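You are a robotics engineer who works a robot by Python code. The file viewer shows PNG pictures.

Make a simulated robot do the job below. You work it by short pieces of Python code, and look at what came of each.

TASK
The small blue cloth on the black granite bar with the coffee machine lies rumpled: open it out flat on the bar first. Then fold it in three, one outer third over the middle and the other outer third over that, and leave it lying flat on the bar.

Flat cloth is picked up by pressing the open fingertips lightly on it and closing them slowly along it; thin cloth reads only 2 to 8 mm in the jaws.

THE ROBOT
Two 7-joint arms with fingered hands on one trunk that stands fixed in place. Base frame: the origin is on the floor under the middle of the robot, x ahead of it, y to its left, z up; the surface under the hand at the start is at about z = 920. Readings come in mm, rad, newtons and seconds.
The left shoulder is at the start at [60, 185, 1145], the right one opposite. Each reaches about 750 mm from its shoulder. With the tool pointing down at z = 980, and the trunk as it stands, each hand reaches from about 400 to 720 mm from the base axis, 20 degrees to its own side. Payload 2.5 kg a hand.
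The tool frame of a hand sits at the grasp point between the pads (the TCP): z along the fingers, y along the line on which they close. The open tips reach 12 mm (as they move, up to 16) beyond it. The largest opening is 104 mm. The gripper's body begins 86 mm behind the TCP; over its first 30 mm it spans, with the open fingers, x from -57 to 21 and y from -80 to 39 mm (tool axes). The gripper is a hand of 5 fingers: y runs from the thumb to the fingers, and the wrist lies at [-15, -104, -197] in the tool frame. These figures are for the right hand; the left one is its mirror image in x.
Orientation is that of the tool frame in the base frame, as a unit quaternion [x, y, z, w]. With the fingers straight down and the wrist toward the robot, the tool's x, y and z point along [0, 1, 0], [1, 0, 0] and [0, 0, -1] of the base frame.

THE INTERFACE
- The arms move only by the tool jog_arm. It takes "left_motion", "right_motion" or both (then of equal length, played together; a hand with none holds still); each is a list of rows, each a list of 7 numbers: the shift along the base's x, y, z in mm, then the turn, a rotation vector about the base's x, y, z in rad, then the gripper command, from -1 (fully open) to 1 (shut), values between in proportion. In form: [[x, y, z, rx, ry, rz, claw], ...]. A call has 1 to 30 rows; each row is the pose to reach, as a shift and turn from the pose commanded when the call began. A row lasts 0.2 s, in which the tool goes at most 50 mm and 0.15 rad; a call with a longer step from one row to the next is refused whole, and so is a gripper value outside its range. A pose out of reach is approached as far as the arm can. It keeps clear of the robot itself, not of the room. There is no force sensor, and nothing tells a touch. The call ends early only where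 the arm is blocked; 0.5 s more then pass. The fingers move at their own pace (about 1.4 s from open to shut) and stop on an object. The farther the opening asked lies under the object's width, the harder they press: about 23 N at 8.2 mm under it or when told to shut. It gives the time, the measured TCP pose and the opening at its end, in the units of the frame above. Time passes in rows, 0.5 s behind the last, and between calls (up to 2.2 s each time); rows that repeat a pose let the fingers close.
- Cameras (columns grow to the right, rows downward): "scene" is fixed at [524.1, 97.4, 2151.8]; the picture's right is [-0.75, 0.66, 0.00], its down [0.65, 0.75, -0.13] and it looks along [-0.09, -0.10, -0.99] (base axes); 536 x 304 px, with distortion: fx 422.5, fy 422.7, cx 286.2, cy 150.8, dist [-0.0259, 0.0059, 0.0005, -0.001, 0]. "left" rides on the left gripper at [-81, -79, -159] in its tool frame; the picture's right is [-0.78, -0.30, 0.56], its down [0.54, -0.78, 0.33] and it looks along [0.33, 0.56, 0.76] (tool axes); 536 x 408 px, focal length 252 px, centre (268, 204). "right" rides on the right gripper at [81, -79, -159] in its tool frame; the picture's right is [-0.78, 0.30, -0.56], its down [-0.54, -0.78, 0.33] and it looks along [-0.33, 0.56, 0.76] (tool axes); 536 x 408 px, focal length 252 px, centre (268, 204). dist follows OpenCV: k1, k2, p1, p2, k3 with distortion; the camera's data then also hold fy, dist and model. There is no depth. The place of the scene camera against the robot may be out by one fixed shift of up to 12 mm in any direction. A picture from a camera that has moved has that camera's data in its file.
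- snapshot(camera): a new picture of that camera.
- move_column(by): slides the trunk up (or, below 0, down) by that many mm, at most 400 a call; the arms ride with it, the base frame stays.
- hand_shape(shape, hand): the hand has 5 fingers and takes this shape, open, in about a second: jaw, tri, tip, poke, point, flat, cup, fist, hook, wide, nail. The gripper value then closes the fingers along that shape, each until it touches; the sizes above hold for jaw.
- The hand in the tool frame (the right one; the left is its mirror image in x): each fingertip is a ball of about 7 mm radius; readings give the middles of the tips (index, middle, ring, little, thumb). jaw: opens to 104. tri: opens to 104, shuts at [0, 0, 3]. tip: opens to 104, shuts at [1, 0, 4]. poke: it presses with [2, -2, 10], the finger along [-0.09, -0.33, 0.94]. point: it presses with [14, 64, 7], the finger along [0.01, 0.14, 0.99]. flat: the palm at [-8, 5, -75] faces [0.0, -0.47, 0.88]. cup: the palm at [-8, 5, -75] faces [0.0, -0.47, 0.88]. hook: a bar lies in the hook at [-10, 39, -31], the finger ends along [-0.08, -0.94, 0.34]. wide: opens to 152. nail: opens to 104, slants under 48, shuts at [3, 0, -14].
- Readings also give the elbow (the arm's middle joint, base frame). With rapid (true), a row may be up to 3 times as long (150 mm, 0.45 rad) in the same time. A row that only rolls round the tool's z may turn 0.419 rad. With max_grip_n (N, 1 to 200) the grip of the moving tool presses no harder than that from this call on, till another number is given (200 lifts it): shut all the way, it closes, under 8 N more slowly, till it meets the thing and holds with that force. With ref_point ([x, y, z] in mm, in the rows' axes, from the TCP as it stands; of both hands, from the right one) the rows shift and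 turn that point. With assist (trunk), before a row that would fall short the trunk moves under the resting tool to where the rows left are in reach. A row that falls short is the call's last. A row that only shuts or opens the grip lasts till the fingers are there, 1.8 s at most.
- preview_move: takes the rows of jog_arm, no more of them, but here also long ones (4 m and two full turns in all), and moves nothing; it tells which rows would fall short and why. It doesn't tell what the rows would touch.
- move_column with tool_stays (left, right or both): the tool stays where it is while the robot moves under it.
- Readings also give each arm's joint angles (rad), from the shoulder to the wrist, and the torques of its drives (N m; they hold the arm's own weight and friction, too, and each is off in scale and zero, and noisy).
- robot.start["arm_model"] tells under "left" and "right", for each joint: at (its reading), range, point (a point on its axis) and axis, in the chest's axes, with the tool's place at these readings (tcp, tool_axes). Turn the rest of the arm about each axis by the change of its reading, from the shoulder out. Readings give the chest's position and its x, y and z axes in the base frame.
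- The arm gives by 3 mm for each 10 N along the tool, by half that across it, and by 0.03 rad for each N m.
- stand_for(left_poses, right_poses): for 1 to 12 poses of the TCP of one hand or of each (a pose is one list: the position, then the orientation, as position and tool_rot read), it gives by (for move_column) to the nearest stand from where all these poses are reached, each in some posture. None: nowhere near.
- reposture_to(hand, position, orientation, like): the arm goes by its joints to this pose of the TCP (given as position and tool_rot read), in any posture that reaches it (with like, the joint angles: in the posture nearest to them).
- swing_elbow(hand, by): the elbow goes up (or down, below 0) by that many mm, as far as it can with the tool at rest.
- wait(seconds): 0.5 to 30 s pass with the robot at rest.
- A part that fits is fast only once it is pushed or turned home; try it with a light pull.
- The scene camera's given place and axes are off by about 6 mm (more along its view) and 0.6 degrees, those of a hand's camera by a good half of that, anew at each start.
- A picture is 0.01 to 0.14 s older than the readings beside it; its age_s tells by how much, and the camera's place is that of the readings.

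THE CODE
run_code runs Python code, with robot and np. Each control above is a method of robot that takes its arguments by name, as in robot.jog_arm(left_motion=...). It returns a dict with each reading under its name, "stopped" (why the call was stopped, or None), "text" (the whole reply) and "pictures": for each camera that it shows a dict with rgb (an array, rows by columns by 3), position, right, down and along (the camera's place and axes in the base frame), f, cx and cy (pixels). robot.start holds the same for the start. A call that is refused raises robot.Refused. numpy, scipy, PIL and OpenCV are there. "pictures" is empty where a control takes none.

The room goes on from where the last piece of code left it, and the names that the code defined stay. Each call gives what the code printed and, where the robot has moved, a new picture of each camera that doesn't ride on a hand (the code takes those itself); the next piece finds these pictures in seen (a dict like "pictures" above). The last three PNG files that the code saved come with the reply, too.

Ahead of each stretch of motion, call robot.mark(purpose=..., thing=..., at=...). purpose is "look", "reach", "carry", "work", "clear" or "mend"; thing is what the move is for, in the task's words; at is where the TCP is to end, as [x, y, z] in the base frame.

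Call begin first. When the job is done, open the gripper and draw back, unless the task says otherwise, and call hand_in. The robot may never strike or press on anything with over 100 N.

Request:
begin()

```text
The code runs in /workdir/runs/start0.
time_s: 0.0
left_position: [418.5, 182.9, 1218.2]
left_tool_rot: [0.707, 0.707, -0.001, 0.0]
left_gripper_width: 103.6
left_shape: jaw
left_fingertips: [[-7.2, 58.1, 3.4], [11.4, 59.1, 4.5], [28.3, 60.4, 0.1], [42.9, 57.0, -18.8], [-0.3, -59.3, 1.6]]
left_joint angles: [2.033, 0.815, -1.072, 1.749, 1.504, -1.948, 0.89]
left_joint torques: [7.9, -1.86, 3.68, -1.49, -0.53, 0.51, -0.01]
left_elbow: [231.4, 371.2, 1241.0]
right_position: [437.2, -131.0, 1150.9]
right_tool_rot: [0.707, 0.707, 0.0, -0.001]
right_gripper_width: 103.7
right_shape: jaw
right_fingertips: [[6.0, 58.1, 3.7], [-11.4, 58.4, 4.4], [-28.0, 59.1, -0.4], [-43.2, 57.1, -19.0], [-0.2, -58.3, 2.1]]
right_joint angles: [1.794, 0.707, -1.018, 1.892, -1.805, 1.915, -2.086]
right_joint torques: [8.02, -0.52, 3.6, -0.95, -0.69, -0.47, 0.03]
right_elbow: [269.6, -344.9, 1201.7]
trunk travel left (down, up): [-700.0, 150.0]
chest position: [4.7, -0.1, 1144.4]
chest axes: [[1.0, 0.0, -0.0037], [0.0, 1.0, -0.0003], [0.0037, 0.0003, 1.0]]
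at 0 s; pictures: scene
```

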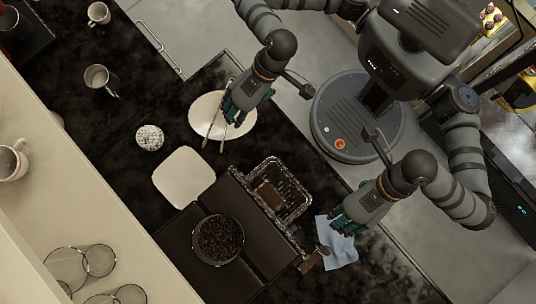

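```python
from PIL import Image
import numpy as np, cv2
print(robot.start.keys())
def snap(c):
    r=robot.snapshot(camera=c)
    return r['pictures'][c]
P={c:snap(c) for c in ['scene','left','right']}
for c,p in P.items():
    print(c,{k:(v if k!='rgb' else v.shape) for k,v in p.items()})
def up(a,k): return Image.fromarray(a).resize((a.shape[1]*k,a.shape[0]*k),Image.BICUBIC)
up(P['scene']['rgb'],3).save('s.png')
up(P['left']['rgb'],2).save('l.png')
up(P['right']['rgb'],2).save('r.png')
print(robot.start['arm_model'])
```

```text
dict_keys(['stopped', 'text', 'time_s', 'left_position', 'left_tool_rot', 'left_gripper_width', 'left_shape', 'left_fingertips', 'left_joint angles', 'left_joint torques', 'left_elbow', 'right_position', 'right_tool_rot', 'right_gripper_width', 'right_shape', 'right_fingertips', 'right_joint angles', 'right_joint torques', 'right_elbow', 'trunk travel left (down, up)', 'chest position', 'chest axes', 'pictures', 'arm_model'])
scene {'position': array([ 524.1,   97.4, 2151.8]), 'right': array([-0.7527,  0.6584,  0.    ]), 'down': array([ 0.6528,  0.7463, -0.13  ]), 'along': array([-0.0856, -0.0979, -0.9915]), 'f': 422.5, 'cx': 286.2, 'cy': 150.8, 'fy': 422.7, 'dist': array([-0.0259,  0.0059,  0.0005, -0.001 ,  0.    ]), 'model': 'radial', 'age_s': 0.112, 'rgb': (304, 536, 3)}
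left {'position': array([ 340.8,  101.7, 1374.9]), 'right': array([-0.295 , -0.7778, -0.5549]), 'down': array([-0.7783,  0.5326, -0.3327]), 'along': array([ 0.5543,  0.3337, -0.7624]), 'f': 251.8, 'cx': 268.0, 'cy': 204.0, 'age_s': 0.053, 'rgb': (408, 536, 3)}
right {'position': array([ 358.4,  -49.3, 1310.3]), 'right': array([ 0.2964, -0.776 ,  0.5568]), 'down': array([-0.7777, -0.5346, -0.3309]), 'along': array([ 0.5544, -0.3349, -0.7619]), 'f': 251.8, 'cx': 268.0, 'cy': 204.0, 'age_s': 0.048, 'rgb': (408, 536, 3)}
{'left': {'at': [2.03366, 0.81542, -1.07233, 1.74899, 1.50447, -1.94849, 0.89047], 'range': [[-1.15192, 2.96706], [-0.40143, 2.56563], [-2.56563, 2.56563], [0.03491, 2.51327], [-2.86234, 2.86234], [-2.00713, 2.00713], [-3.00197, 3.00197]], 'point': [[55.8, 124.5, 0.2], [55.8, 184.7, 0.2], [105.4, 243.7, 25.2], [228.3, 369.2, 97.8], [261.3, 322.5, 159.3], [303.2, 197.3, 271.8], [336.6, 197.3, 228.1]], 'axis': [[0.0, -1.0, -0.0003], [-0.4498, -0.0002, 0.8931], [-0.6123, -0.7279, -0.3086], [0.7059, -0.3277, -0.628], [-0.2418, 0.7218, -0.6485], [-0.6175, -0.63, -0.471], [-0.6065, 0.0001, 0.7951]], 'slides': [False, False, False, False, False, False, False], 'tcp': [408.9, 182.3, 75.2], 'tool_axes': [[-0.0009, 1.0, -0.0008], [1.0, 0.0009, 0.0059], [0.0059, -0.0008, -1.0]]}, 'right': {'at': [1.79402, 0.70651, -1.0184, 1.89229, -1.80519, 1.9141, -2.08654], 'range': [[-1.15192, 2.96706], [-0.40143, 2.56563], [-2.56563, 2.56563], [0.03491, 2.51327], [-2.86234, 2.86234], [-2.00713, 2.00713], [-3.00197, 3.00197]], 'point': [[55.8, -125.1, 0.1], [55.8, -185.3, 0.1], [115.8, -237.9, 14.0], [264.3, -347.6, 59.0], [294.5, -289.0, 111.1], [323.0, -147.0, 206.3], [356.4, -147.0, 162.6]], 'axis': [[0.0, -1.0, -0.0003], [0.225, 0.0002, -0.9744], [0.7411, -0.6493, 0.171], [-0.5235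, -0.3993, 0.7526], [0.1647, 0.8193, 0.5493], [-0.6915, 0.493, -0.528], [0.6069, 0.0, -0.7948]], 'slides': [False, False, False, False, False, False, False], 'tcp': [428.7, -132.0, 9.8], 'tool_axes': [[-0.0001, 1.0, 0.0], [1.0, 0.0001, 0.0064], [0.0064, 0.0, -1.0]]}}
at 0 s; pictures: s.png, l.png, r.png
```

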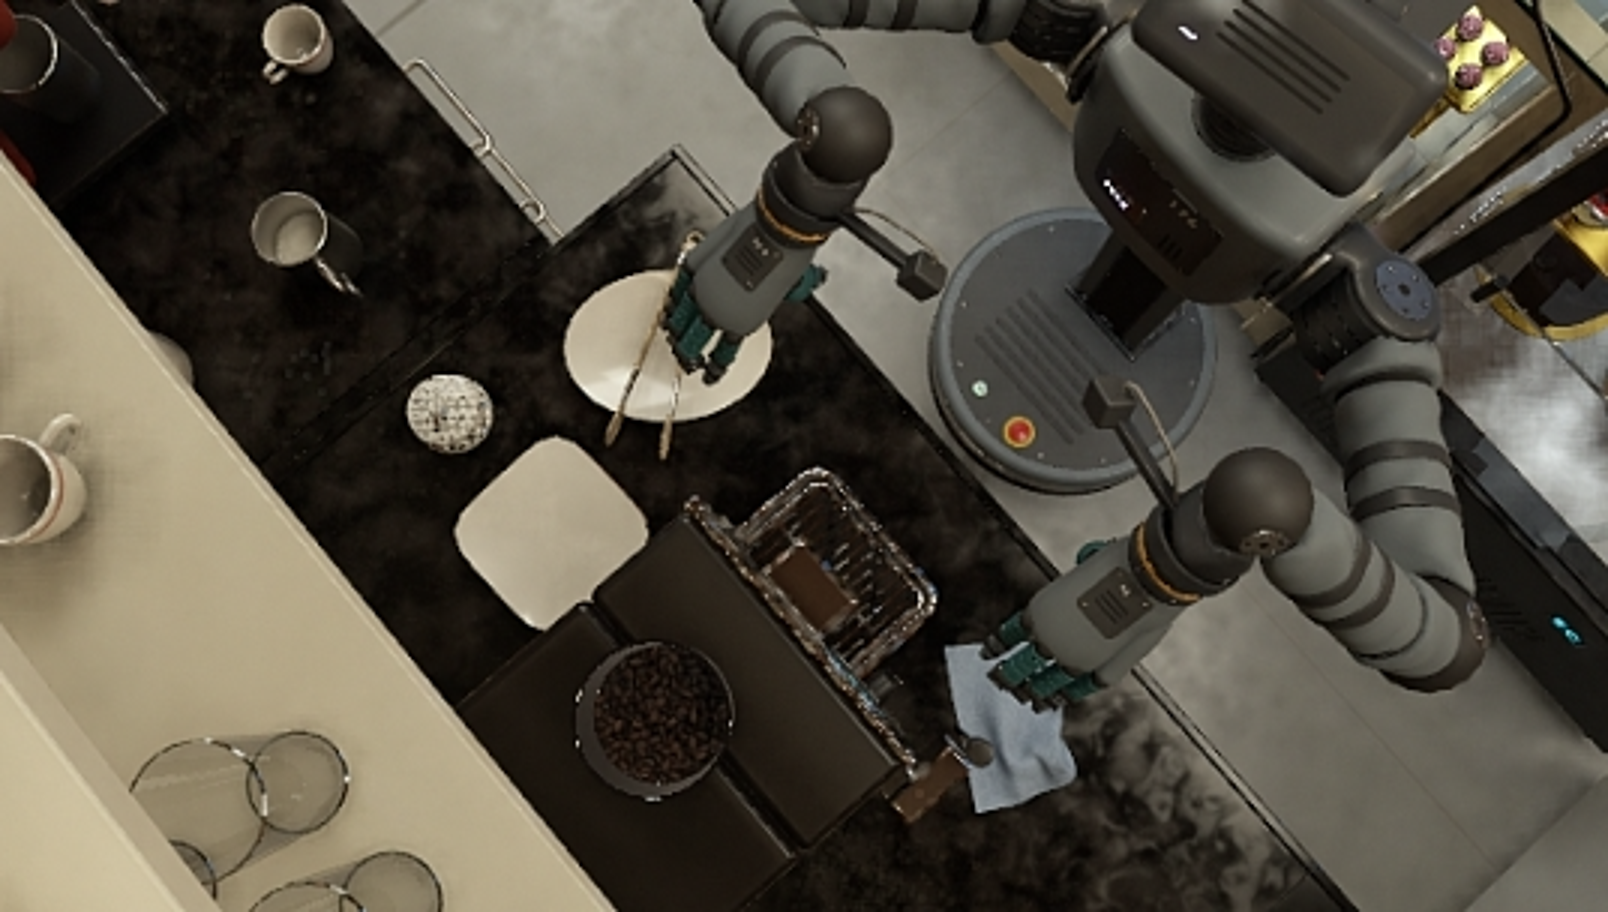

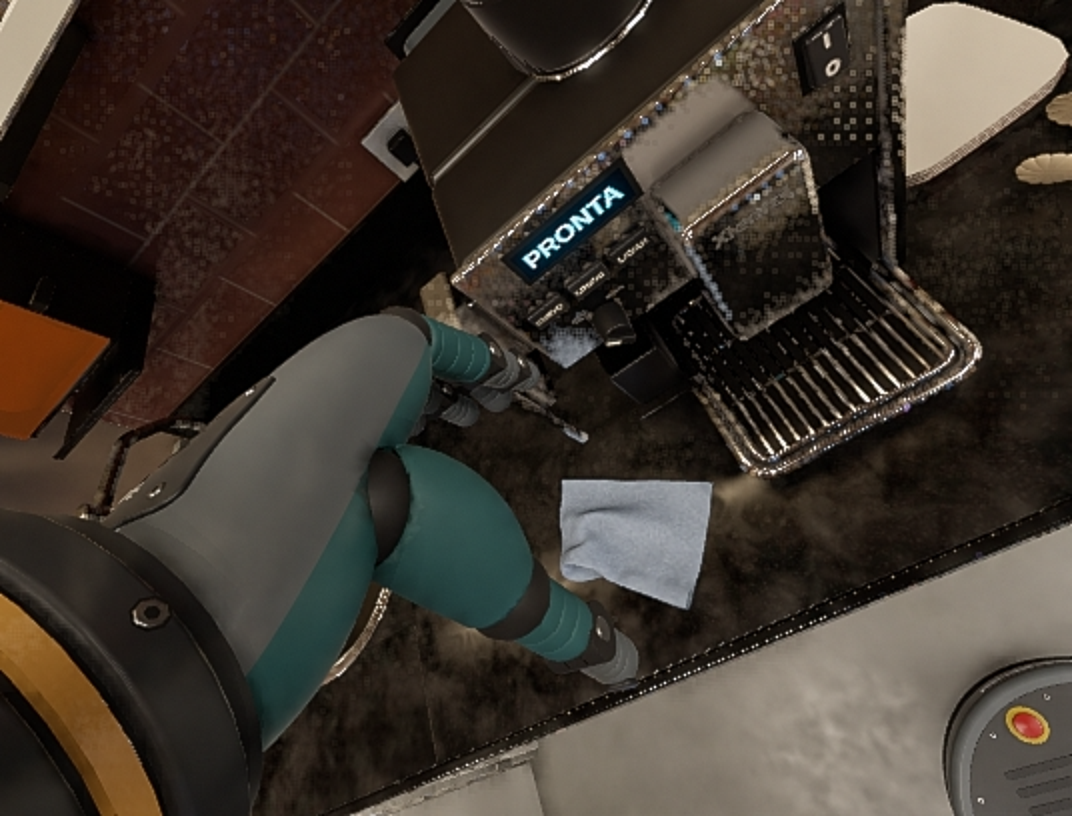

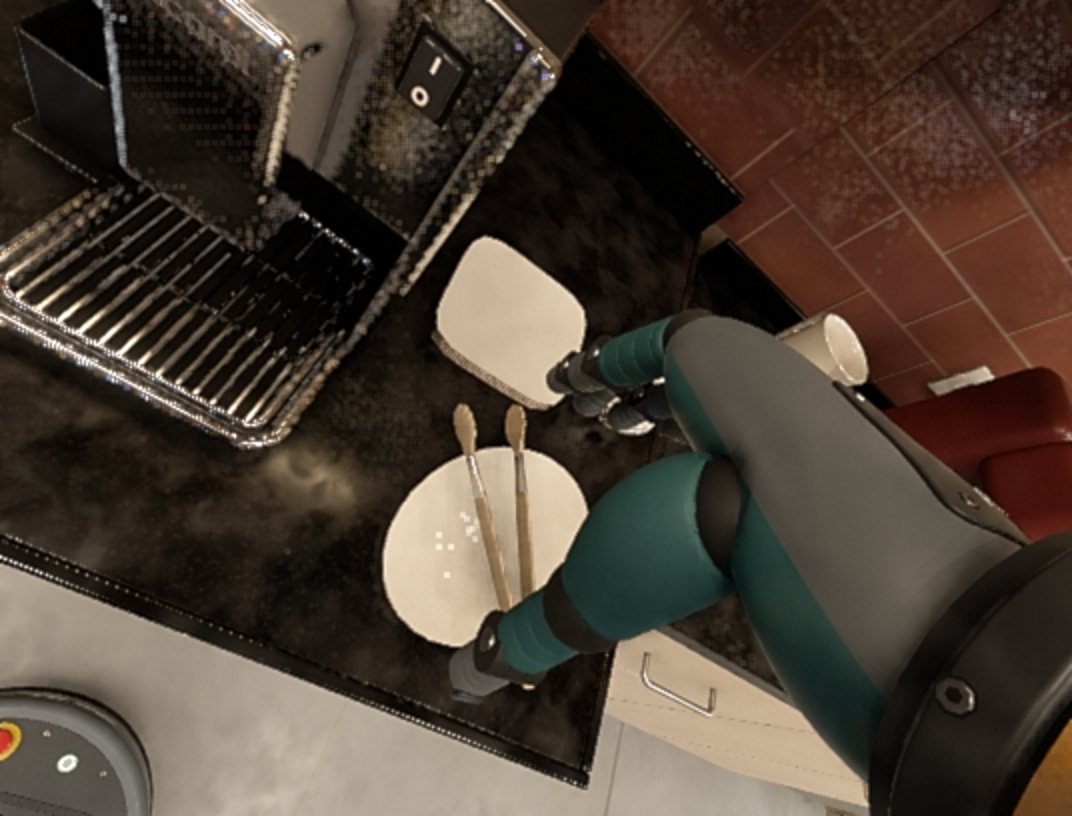

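```python
from PIL import ImageDraw
from scipy.spatial.transform import Rotation as Rot
def proj(p,X):
    X=np.atleast_2d(np.asarray(X,float)); d=X-p['position']
    z=d@p['along']; x=d@p['right']/z; y=d@p['down']/z
    if 'dist' in p and p['dist'] is not None:
        k1,k2,p1,p2,k3=p['dist']; r2=x*x+y*y; f=1+k1*r2+k2*r2*r2+k3*r2**3
        x,y=x*f+2*p1*x*y+p2*(r2+2*x*x), y*f+p1*(r2+2*y*y)+2*p2*x*y
    return np.stack([p['cx']+p['f']*x,p['cy']+p.get('fy',p['f'])*y],1)
def ray(p,u,v):
    x=(u-p['cx'])/p['f']; y=(v-p['cy'])/p.get('fy',p['f'])
    if 'dist' in p and p['dist'] is not None:
        K=np.array([[p['f'],0,p['cx']],[0,p.get('fy',p['f']),p['cy']],[0,0,1]])
        x,y=cv2.undistortPoints(np.array([[[u,v]]],float),K,np.array(p['dist']))[0,0]
    d=p['along']+x*p['right']+y*p['down']; return d/np.linalg.norm(d)
def hit(p,u,v,z=920):
    d=ray(p,u,v); return p['position']+d*(z-p['position'][2])/d[2]
def tri(obs):
    A=np.zeros((3,3));b=np.zeros(3)
    for p,u,v in obs:
        d=ray(p,u,v);M=np.eye(3)-np.outer(d,d);A+=M;b+=M@p['position']
    X=np.linalg.solve(A,b)
    return X,[np.round(proj(p,X)[0]-[u,v],1) for p,u,v in obs]
def ortho(p,x0,x1,y0,y1,z=920,s=3,grid=20,gain=1.0):
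    # up=+x, left=+y
    xs=np.arange(x1,x0,-1/s); ys=np.arange(y1,y0,-1/s)
    Y,X=np.meshgrid(ys,xs)
    uv=proj(p,np.stack([X.ravel(),Y.ravel(),np.full(X.size,z)],1)).astype(np.float32)
    im=cv2.remap(p['rgb'],uv[:,0].reshape(X.shape),uv[:,1].reshape(X.shape),cv2.INTER_CUBIC)
    im=Image.fromarray(np.clip(im*gain,0,255).astype(np.uint8)); d=ImageDraw.Draw(im,'RGBA')
    if grid:
        for x in range(int(np.ceil(x0/grid)*grid),int(x1)+1,grid):
            d.line([(0,(x1-x)*s),(im.width,(x1-x)*s)],fill=(255,255,0,60)); d.text((2,(x1-x)*s),str(x),fill=(255,255,0,255))
        for y in range(int(np.ceil(y0/grid)*grid),int(y1)+1,grid):
            d.line([((y1-y)*s,0),((y1-y)*s,im.height)],fill=(255,255,0,60)); d.text(((y1-y)*s+2,2),str(y),fill=(255,255,0,255))
    return im
def crop(p,u0,v0,u1,v1,k=6):
    return up(np.ascontiguousarray(p['rgb'][v0:v1,u0:u1]),k)
ortho(P['scene'],250,650,50,550,s=2).save('s.png')
ortho(P['left'],250,650,50,550,s=2).save('l.png')
crop(P['left'],240,190,400,330,7).save('r.png')
for n,a,b in [('FL',(562/2,480/2),(978/3,812/3)),('FR',(712/2,483/2),(946/3,646/3))]:
    print(n,tri([(P['left'],*a),(P['scene'],*b)]),hit(P['left'],*a),hit(P['scene'],*b))
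```

```text
FL (array([561.03322119, 300.01238046, 938.11058018]), [array([-1.8,  2.4]), array([-2.1, -0.8])]) [572.85435968 302.23524243 920.        ] [558.55208885 308.65291832 920.        ]
FR (array([480.30103121, 165.5873217 , 953.68646492]), [array([-2.3,  1.8]), array([-1.4, -1.1])]) [492.43315373 165.55229908 920.        ] [478.01697512 172.37530253 920.        ]
at 0 s; pictures: s.png, l.png, r.png
```

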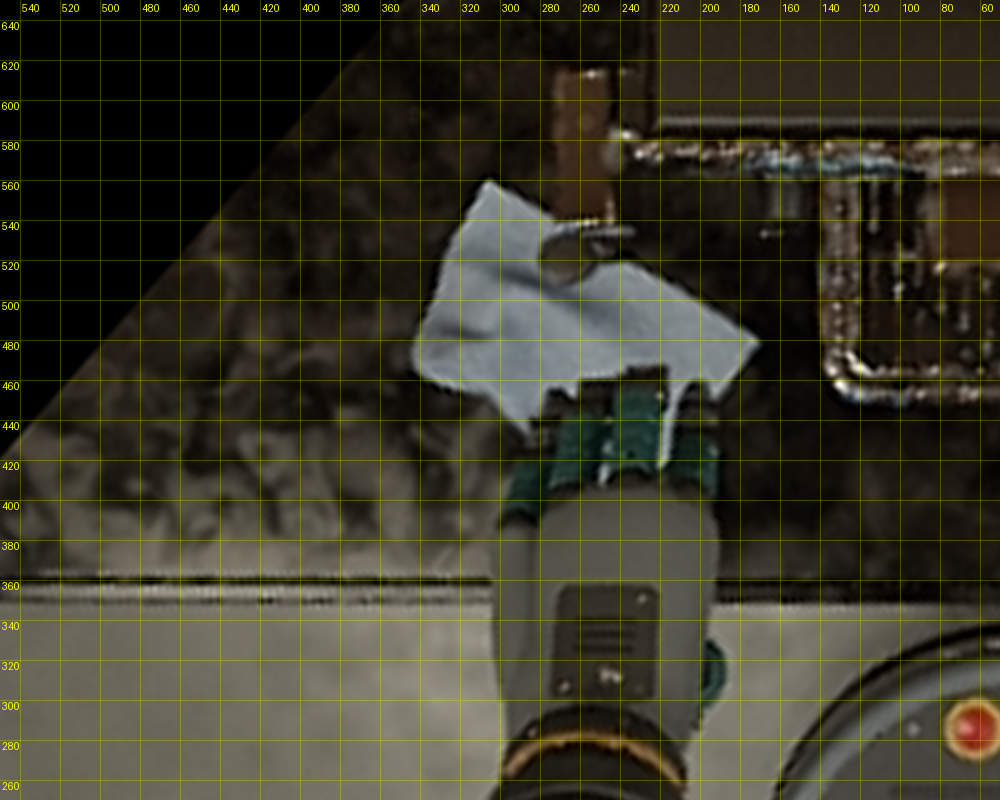

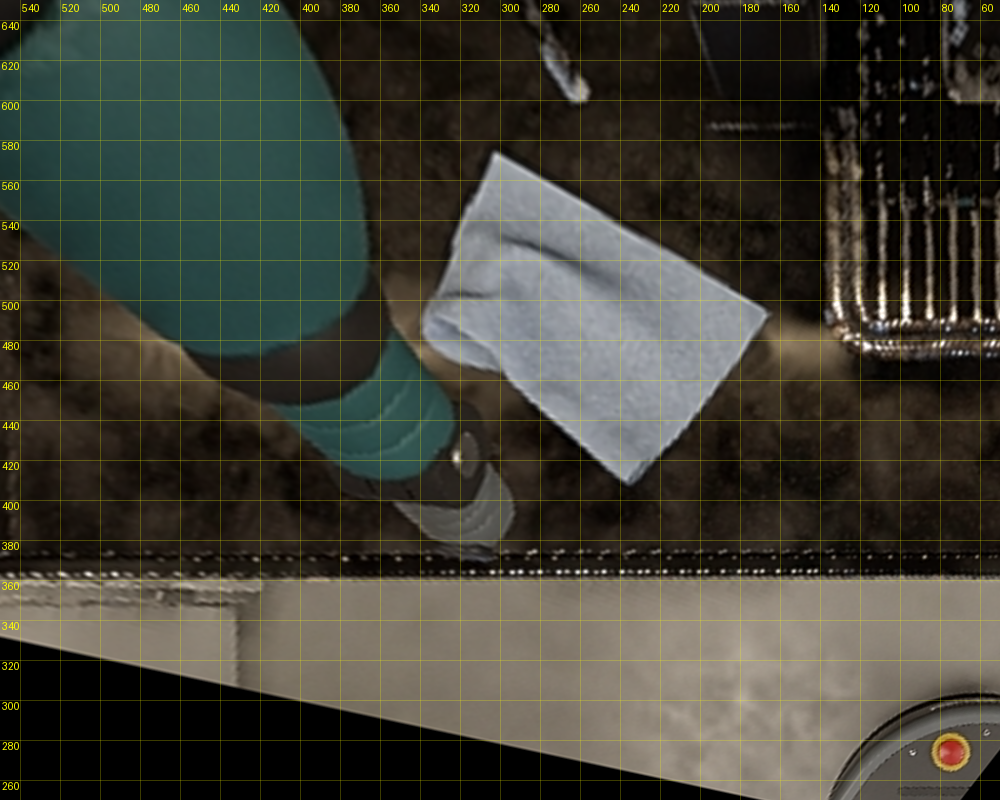

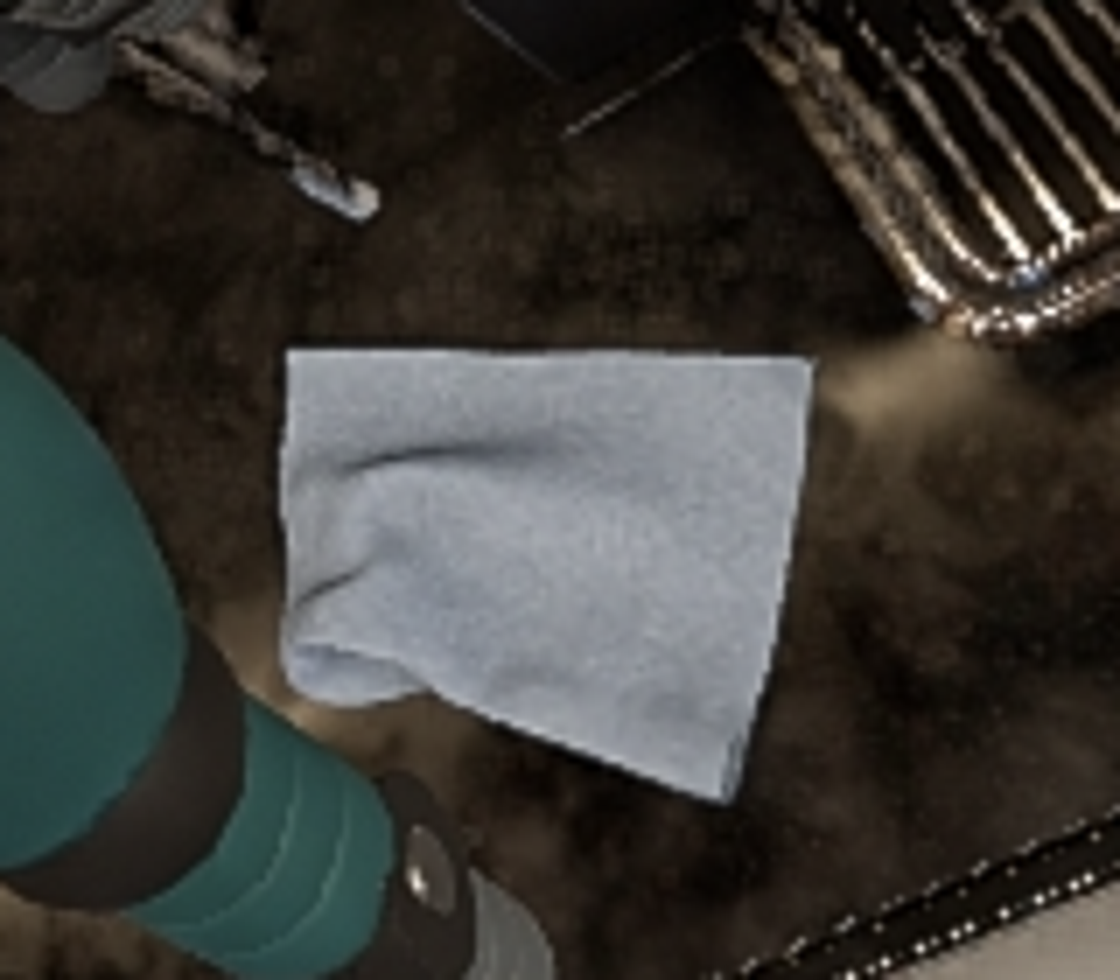

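```python
def snapavg(c,n=8):
    ps=[snap(c) for i in range(n)]
    p=dict(ps[-1]); p['rgb']=np.clip(np.mean([q['rgb'].astype(float) for q in ps],0)+.5,0,255).astype(np.uint8); return p
L0=snapavg('left',10); S0=snapavg('scene',10)
def enh(im,lo=60,hi=220):
    a=np.asarray(im).astype(float); return Image.fromarray(np.clip((a-lo)/(hi-lo)*255,0,255).astype(np.uint8))
def gam(im,g=0.55):
    a=np.asarray(im).astype(float)/255; return Image.fromarray((255*a**g).astype(np.uint8))
enh(crop(L0,270,230,365,312,12),40,210).save('r.png')
gam(crop(S0,270,190,400,304,9)).save('s.png')
gam(up(L0['rgb'],3)).save('l.png')
```

```text
at 0 s; pictures: r.png, s.png, l.png
```

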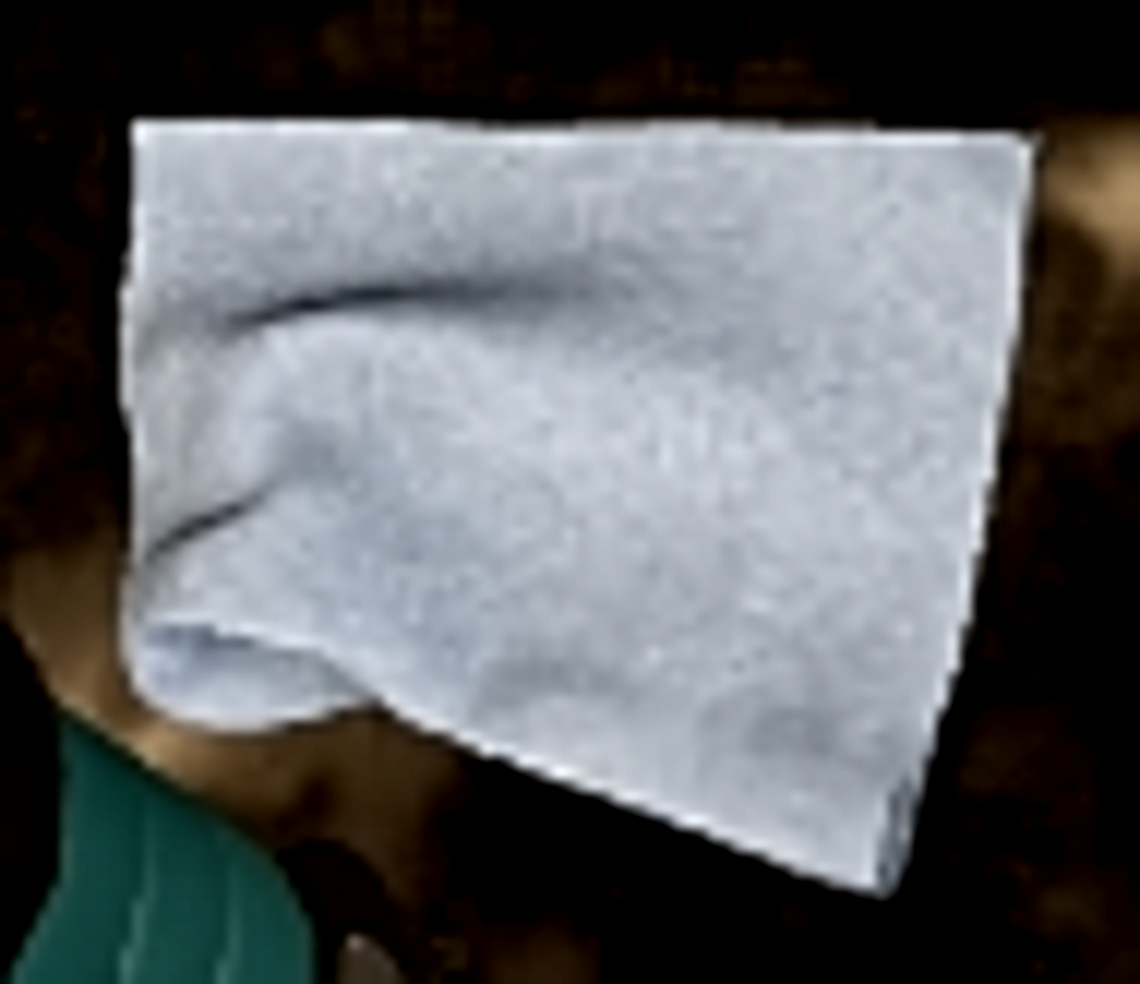

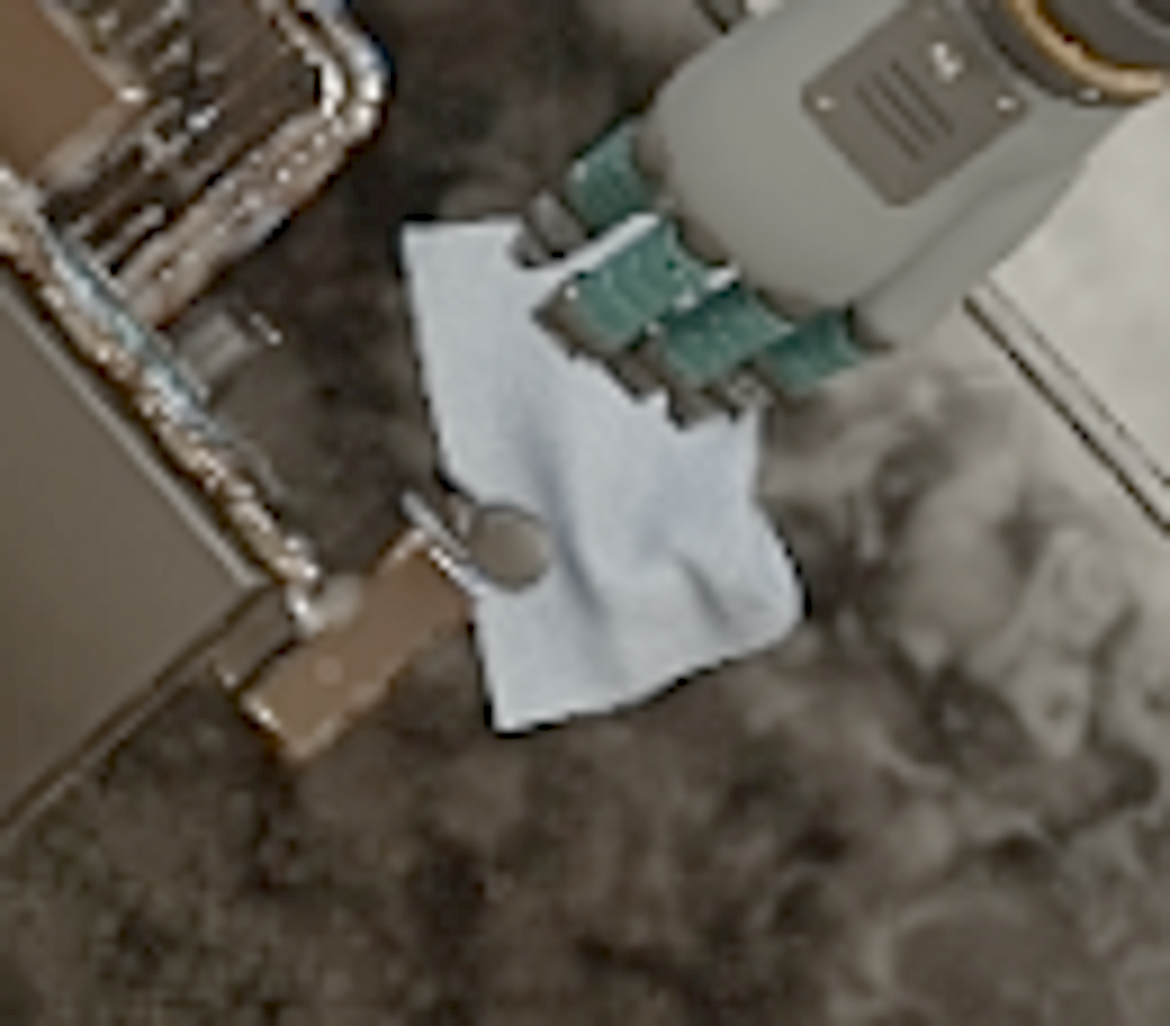

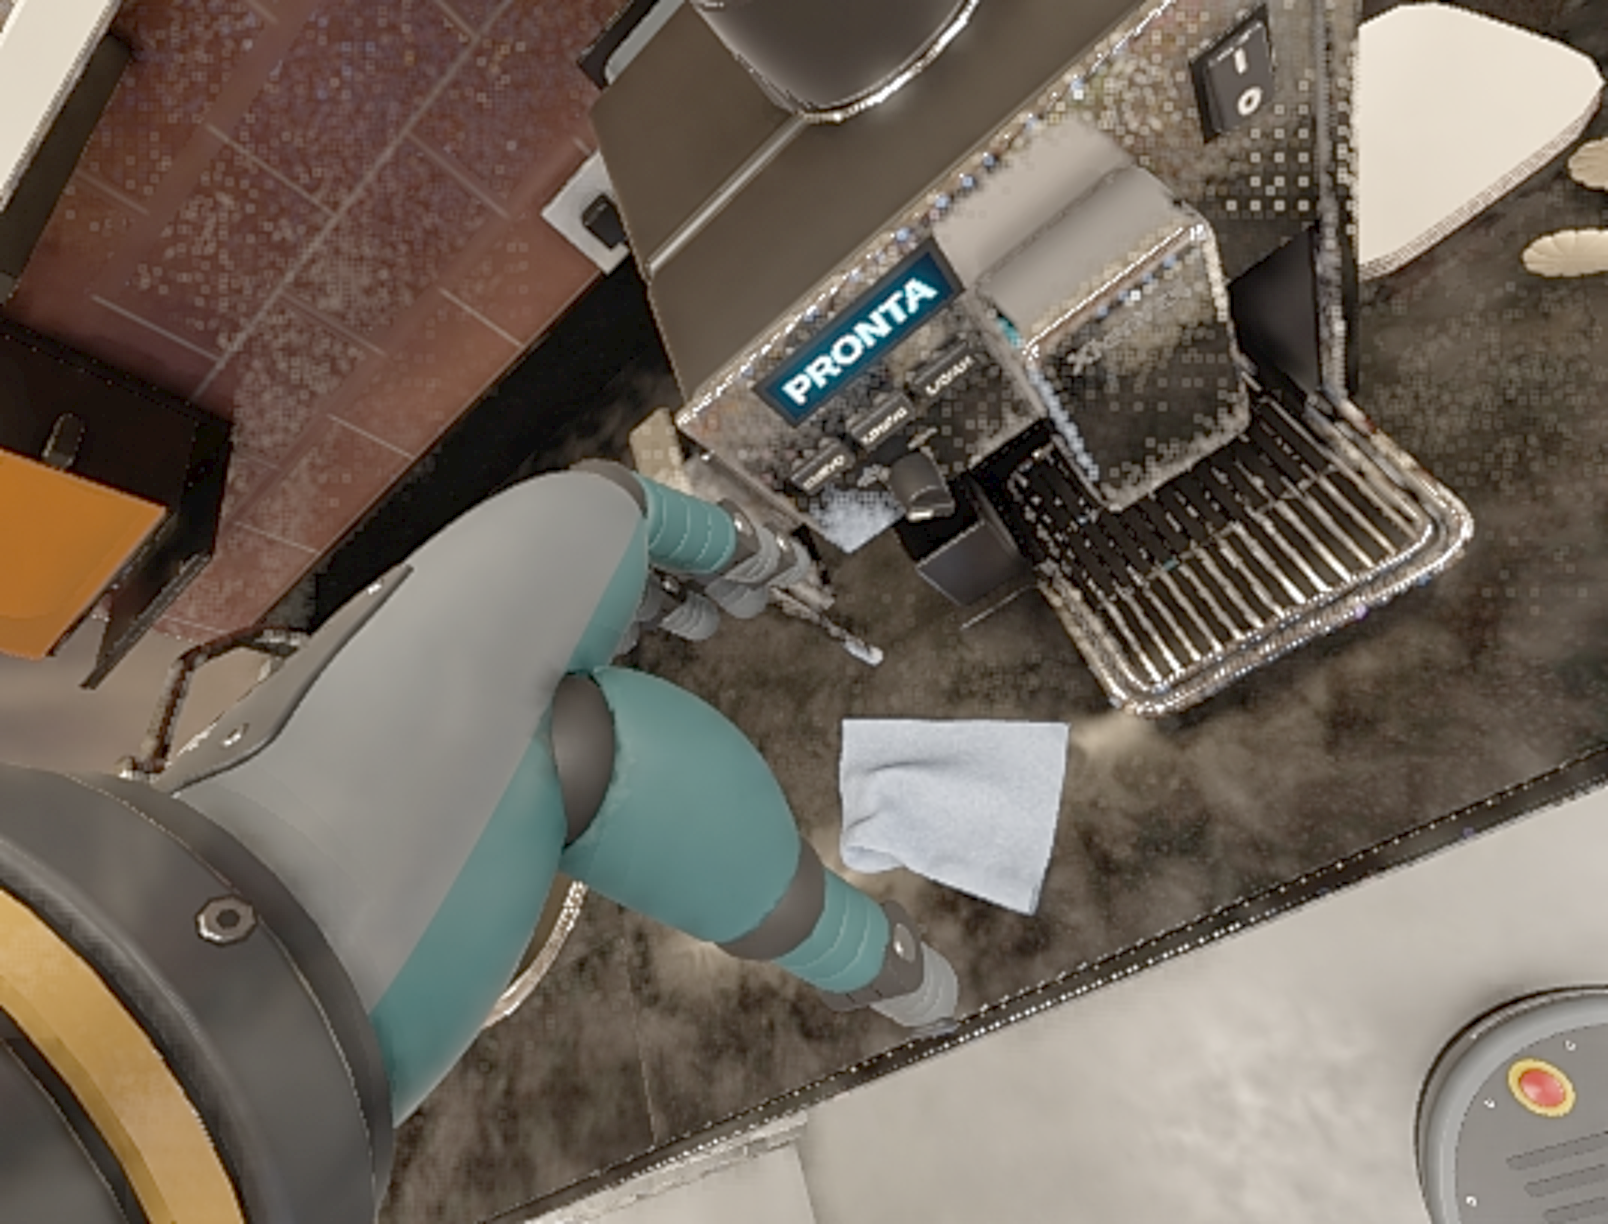

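```python
print('wand tip',tri([(L0,878/3,657/3),(S0,270+410/9,190+497/9)]))
print('mach top corner',tri([(L0,682/3,420/3),(S0,270+312/9,190+590/9)]))
print('brown far',tri([(L0,632/3,430/3),(S0,270+295/9,190+760/9)]))
print('tray corner',tri([(L0,1135/3,712/3),(S0,270+378/9,190+100/9)]))
for u,v in [(580,885),(555,965),(490,1025),(125,770),(640,1020),(655,1140),(1500,810),(600,1190)]:
    print(u,v,hit(L0,u/3,v/3).round())
gam(ortho(L0,300,800,0,900,s=1.5,grid=50)).save('l.png')
gam(ortho(S0,300,800,-400,700,s=1.3,grid=50)).save('s.png')
```

```text
wand tip (array([ 533.68672606,  220.76744852, 1036.77142564]), [array([-0.9,  1.1]), array([-0.8, -0.4])])
mach top corner (array([ 565.85167945,  198.97053902, 1208.59657941]), [array([-3.5,  3.7]), array([-2.3, -1.4])])
brown far (array([ 596.3951193 ,  228.32466895, 1198.49832089]), [array([-2.8,  3.1]), array([-2.1, -1.2])])
tray corner (array([461.73937436, 129.64027292, 979.75591182]), [array([-2.4,  1.5]), array([-1.1, -1.1])])
580 885 [569. 581. 920.]
555 965 [519. 621. 920.]
490 1025 [501. 706. 920.]
125 770 [1237. 1664.  920.]
640 1020 [450. 539. 920.]
655 1140 [376. 543. 920.]
1500 810 [367.  20. 920.]
600 1190 [361. 601. 920.]
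at 0 s; pictures: l.png, s.png
```

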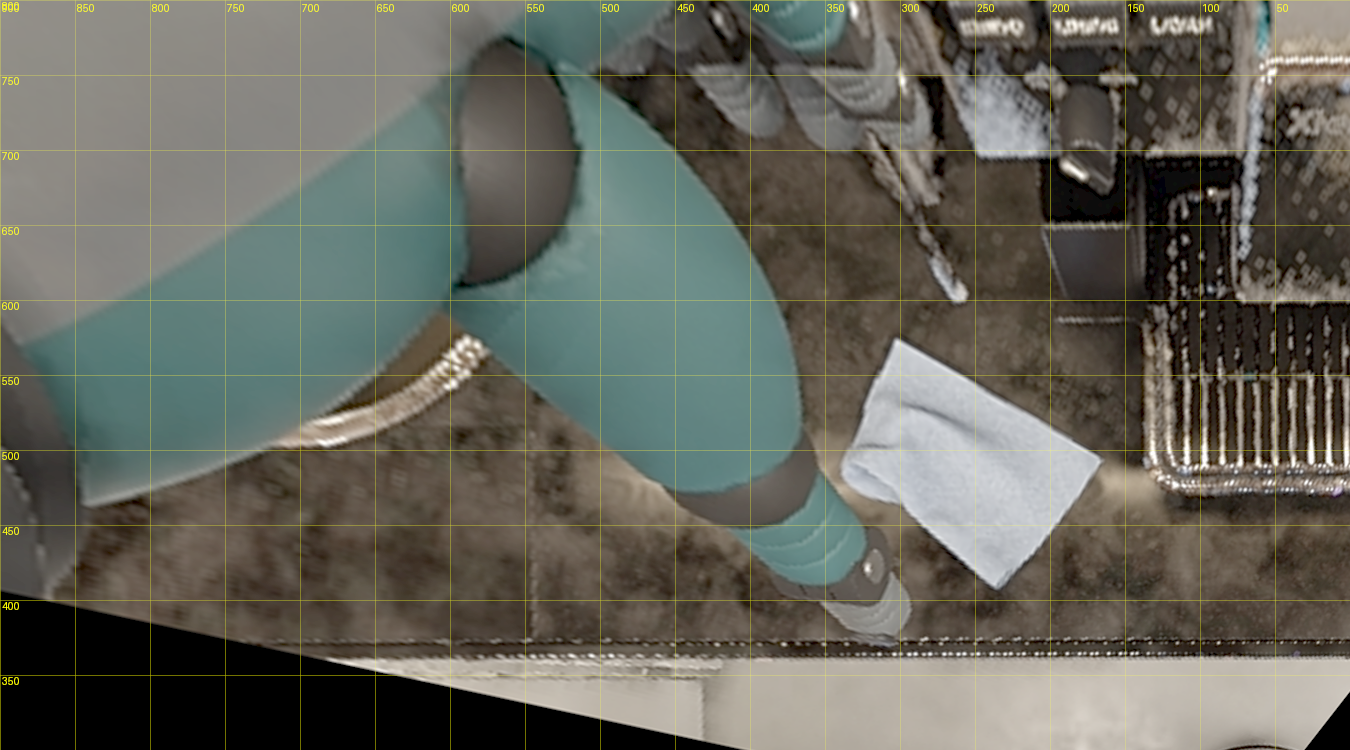

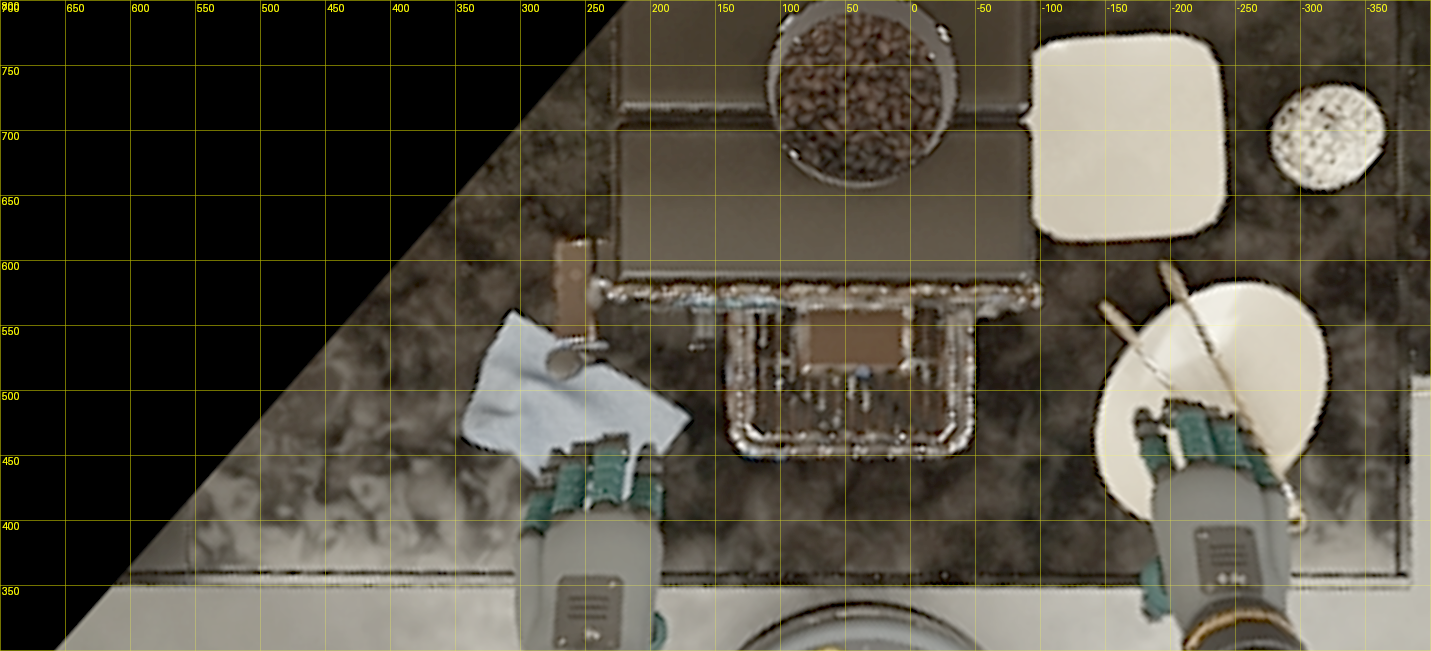

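```python
R0=Rot.from_matrix(np.array([[0,1,0],[1,0,0],[0,0,-1]],float).T)
def ori(yaw=0,pitch=0,roll=0):
    # yaw about base z (deg); pitch>0: hand leans toward the fingers' side (tips point back to the thumb side)
    return Rot.from_euler('z',yaw,degrees=True)*Rot.from_euler('y',pitch,degrees=True)*Rot.from_euler('x',roll,degrees=True)*R0
CMD={'p':np.array(robot.start['left_position'],float),'R':Rot.from_quat(robot.start['left_tool_rot']),'g':-1.0}
def G(w): return float(np.clip(1-w/52.,-1,1))
def row(p,R,g): return [*map(float,np.asarray(p)-CMD['p']),*map(float,(R*CMD['R'].inv()).as_rotvec()),float(g)]
def prev(poses):
    r=robot.preview_move(left_motion=[row(p,R,0) for p,R in poses]); print(r['text'])
prev([((440,330,1150),ori(-10)),((500,330,1030),ori(-30)),((550,270,931),ori(-30)),((500,380,1100),ori(0)),((400,380,1080),ori(0)),((560,380,931),ori(0))])
for yaw in (0,20):
  for pit in (-30,0,30,45):
    for x in (410,480,560):
        r=robot.stand_for(left_poses=[[x,380,940,*map(float,ori(yaw,pit).as_quat())]])
        print(yaw,pit,x,r['text'][:120].replace('\n',' '))
```

```text
every row is in reach
left fingertips at the last pose, as now bent (base frame): [[616.0, 374.0, 927.0], [617.0, 391.0, 926.0], [618.0, 408.0, 930.0], [615.0, 423.0, 949.0], [499.0, 380.0, 928.0]]
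0 -30 410 by: 0.0
0 -30 480 by: 0.0
0 -30 560 by: 0.0
0 0 410 by: 0.0
0 0 480 by: 0.0
0 0 560 by: 0.0
0 30 410 by: 0.0
0 30 480 by: 0.0
0 30 560 by: None
0 45 410 by: 0.0
0 45 480 by: None
0 45 560 by: None
20 -30 410 by: 0.0
20 -30 480 by: 0.0
20 -30 560 by: 0.0
20 0 410 by: 0.0
20 0 480 by: 0.0
20 0 560 by: 0.0
20 30 410 by: 0.0
20 30 480 by: 0.0
20 30 560 by: None
20 45 410 by: 0.0
20 45 480 by: None
20 45 560 by: None
at 0 s; pictures: scene
```

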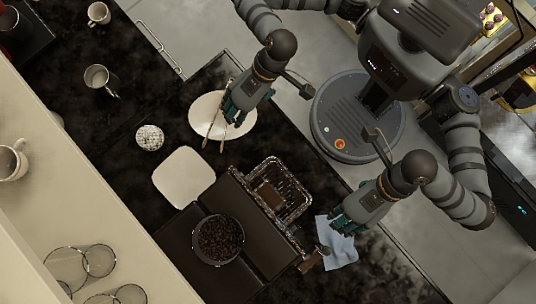

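```python
from scipy.interpolate import PchipInterpolator
LOG=[]
def plan(wps,v=30.,w=0.09,n=None,ease=True):
    # wps: list of (pos,R,g); smooth path from the commanded pose
    W=[(CMD['p'],CMD['R'],CMD['g'])]+[(np.array(p,float),R,g) for p,R,g in wps]
    rows=np.array([row(*x) for x in W])
    seg=[max(np.linalg.norm(W[i+1][0]-W[i][0])/v,(W[i+1][1]*W[i][1].inv()).magnitude()/w,abs(W[i+1][2]-W[i][2])/0.28,1e-3) for i in range(len(W)-1)]
    t=np.r_[0,np.cumsum(seg)]
    N=n or max(1,int(np.ceil(t[-1]*(1.2 if ease else 1))))
    u=np.arange(1,N+1)/N
    if ease: u=0.5*u+0.5*(3*u**2-2*u**3)
    f=PchipInterpolator(t,rows,axis=0)
    return [list(map(float,r)) for r in f(u*t[-1])],W[-1]
def show(r):
    R=Rot.from_quat(r['left_tool_rot']); 
    print('t',r['time_s'],'stop',r['stopped'],'pos',r['left_position'],'err',np.round(np.array(r['left_position'])-CMD['p'],1),'roterr',np.round((R*CMD['R'].inv()).as_rotvec(),3),'w',r['left_gripper_width'])
    print('  tips',r['left_fingertips']);print('  tips base',np.round(R.apply(r['left_fingertips'])+r['left_position'],1).tolist())
    print('  q',r['left_joint angles'],'tau',r['left_joint torques'],'elbow',r['left_elbow'])
def play(rows,**kw):
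    for x in rows: x[6]=float(np.clip(x[6],-1,1))
    r=robot.jog_arm(left_motion=rows,**kw)
    l=rows[-1]
    CMD['p']=CMD['p']+np.array(l[:3]); CMD['R']=Rot.from_rotvec(l[3:6])*CMD['R']; CMD['g']=l[6]
    LOG.append(r); show(r)
    if r['stopped']: print(r['text'])
    return r
def go(wps,v=30.,w=0.09,n=None,ease=True,**kw):
    rows,_=plan(wps,v,w,n,ease); return play(rows,**kw)
robot.mark(purpose='reach',thing='small blue cloth',at=[490,335,1040])
r=go([((435,280,1170),ori(-10),G(80)),((490,335,1040),ori(-25),G(36))],v=35)
L1=snapavg('left',4); S1=snapavg('scene',6)
gam(up(L1['rgb'],3),0.7).save('l.png')
gam(ortho(S1,330,650,100,550,s=2.5),0.7).save('s.png')
```

```text
t 2.5 stop None pos [487.1, 336.2, 1038.9] err [-2.9  1.2 -1.1] roterr [-0.001 -0.003 -0.   ] w 33.0
  tips [[-6.0, 22.3, 4.2], [10.3, 24.8, 4.0], [27.1, 26.2, 0.1], [42.6, 28.3, -12.3], [-1.1, -20.7, 2.2]]
  tips base [[504.8, 321.3, 1034.8], [513.9, 335.0, 1035.0], [522.3, 349.7, 1038.9], [530.7, 362.9, 1051.3], [467.9, 344.0, 1036.6]]
  q [1.627, 1.274, -1.297, 1.539, 1.681, -1.257, -0.168] tau [7.23, -1.04, 5.41, -0.77, 0.08, 0.79, -0.09] elbow [157.9, 436.9, 1154.4]
at 3 s; pictures: scene, l.png, s.png
```

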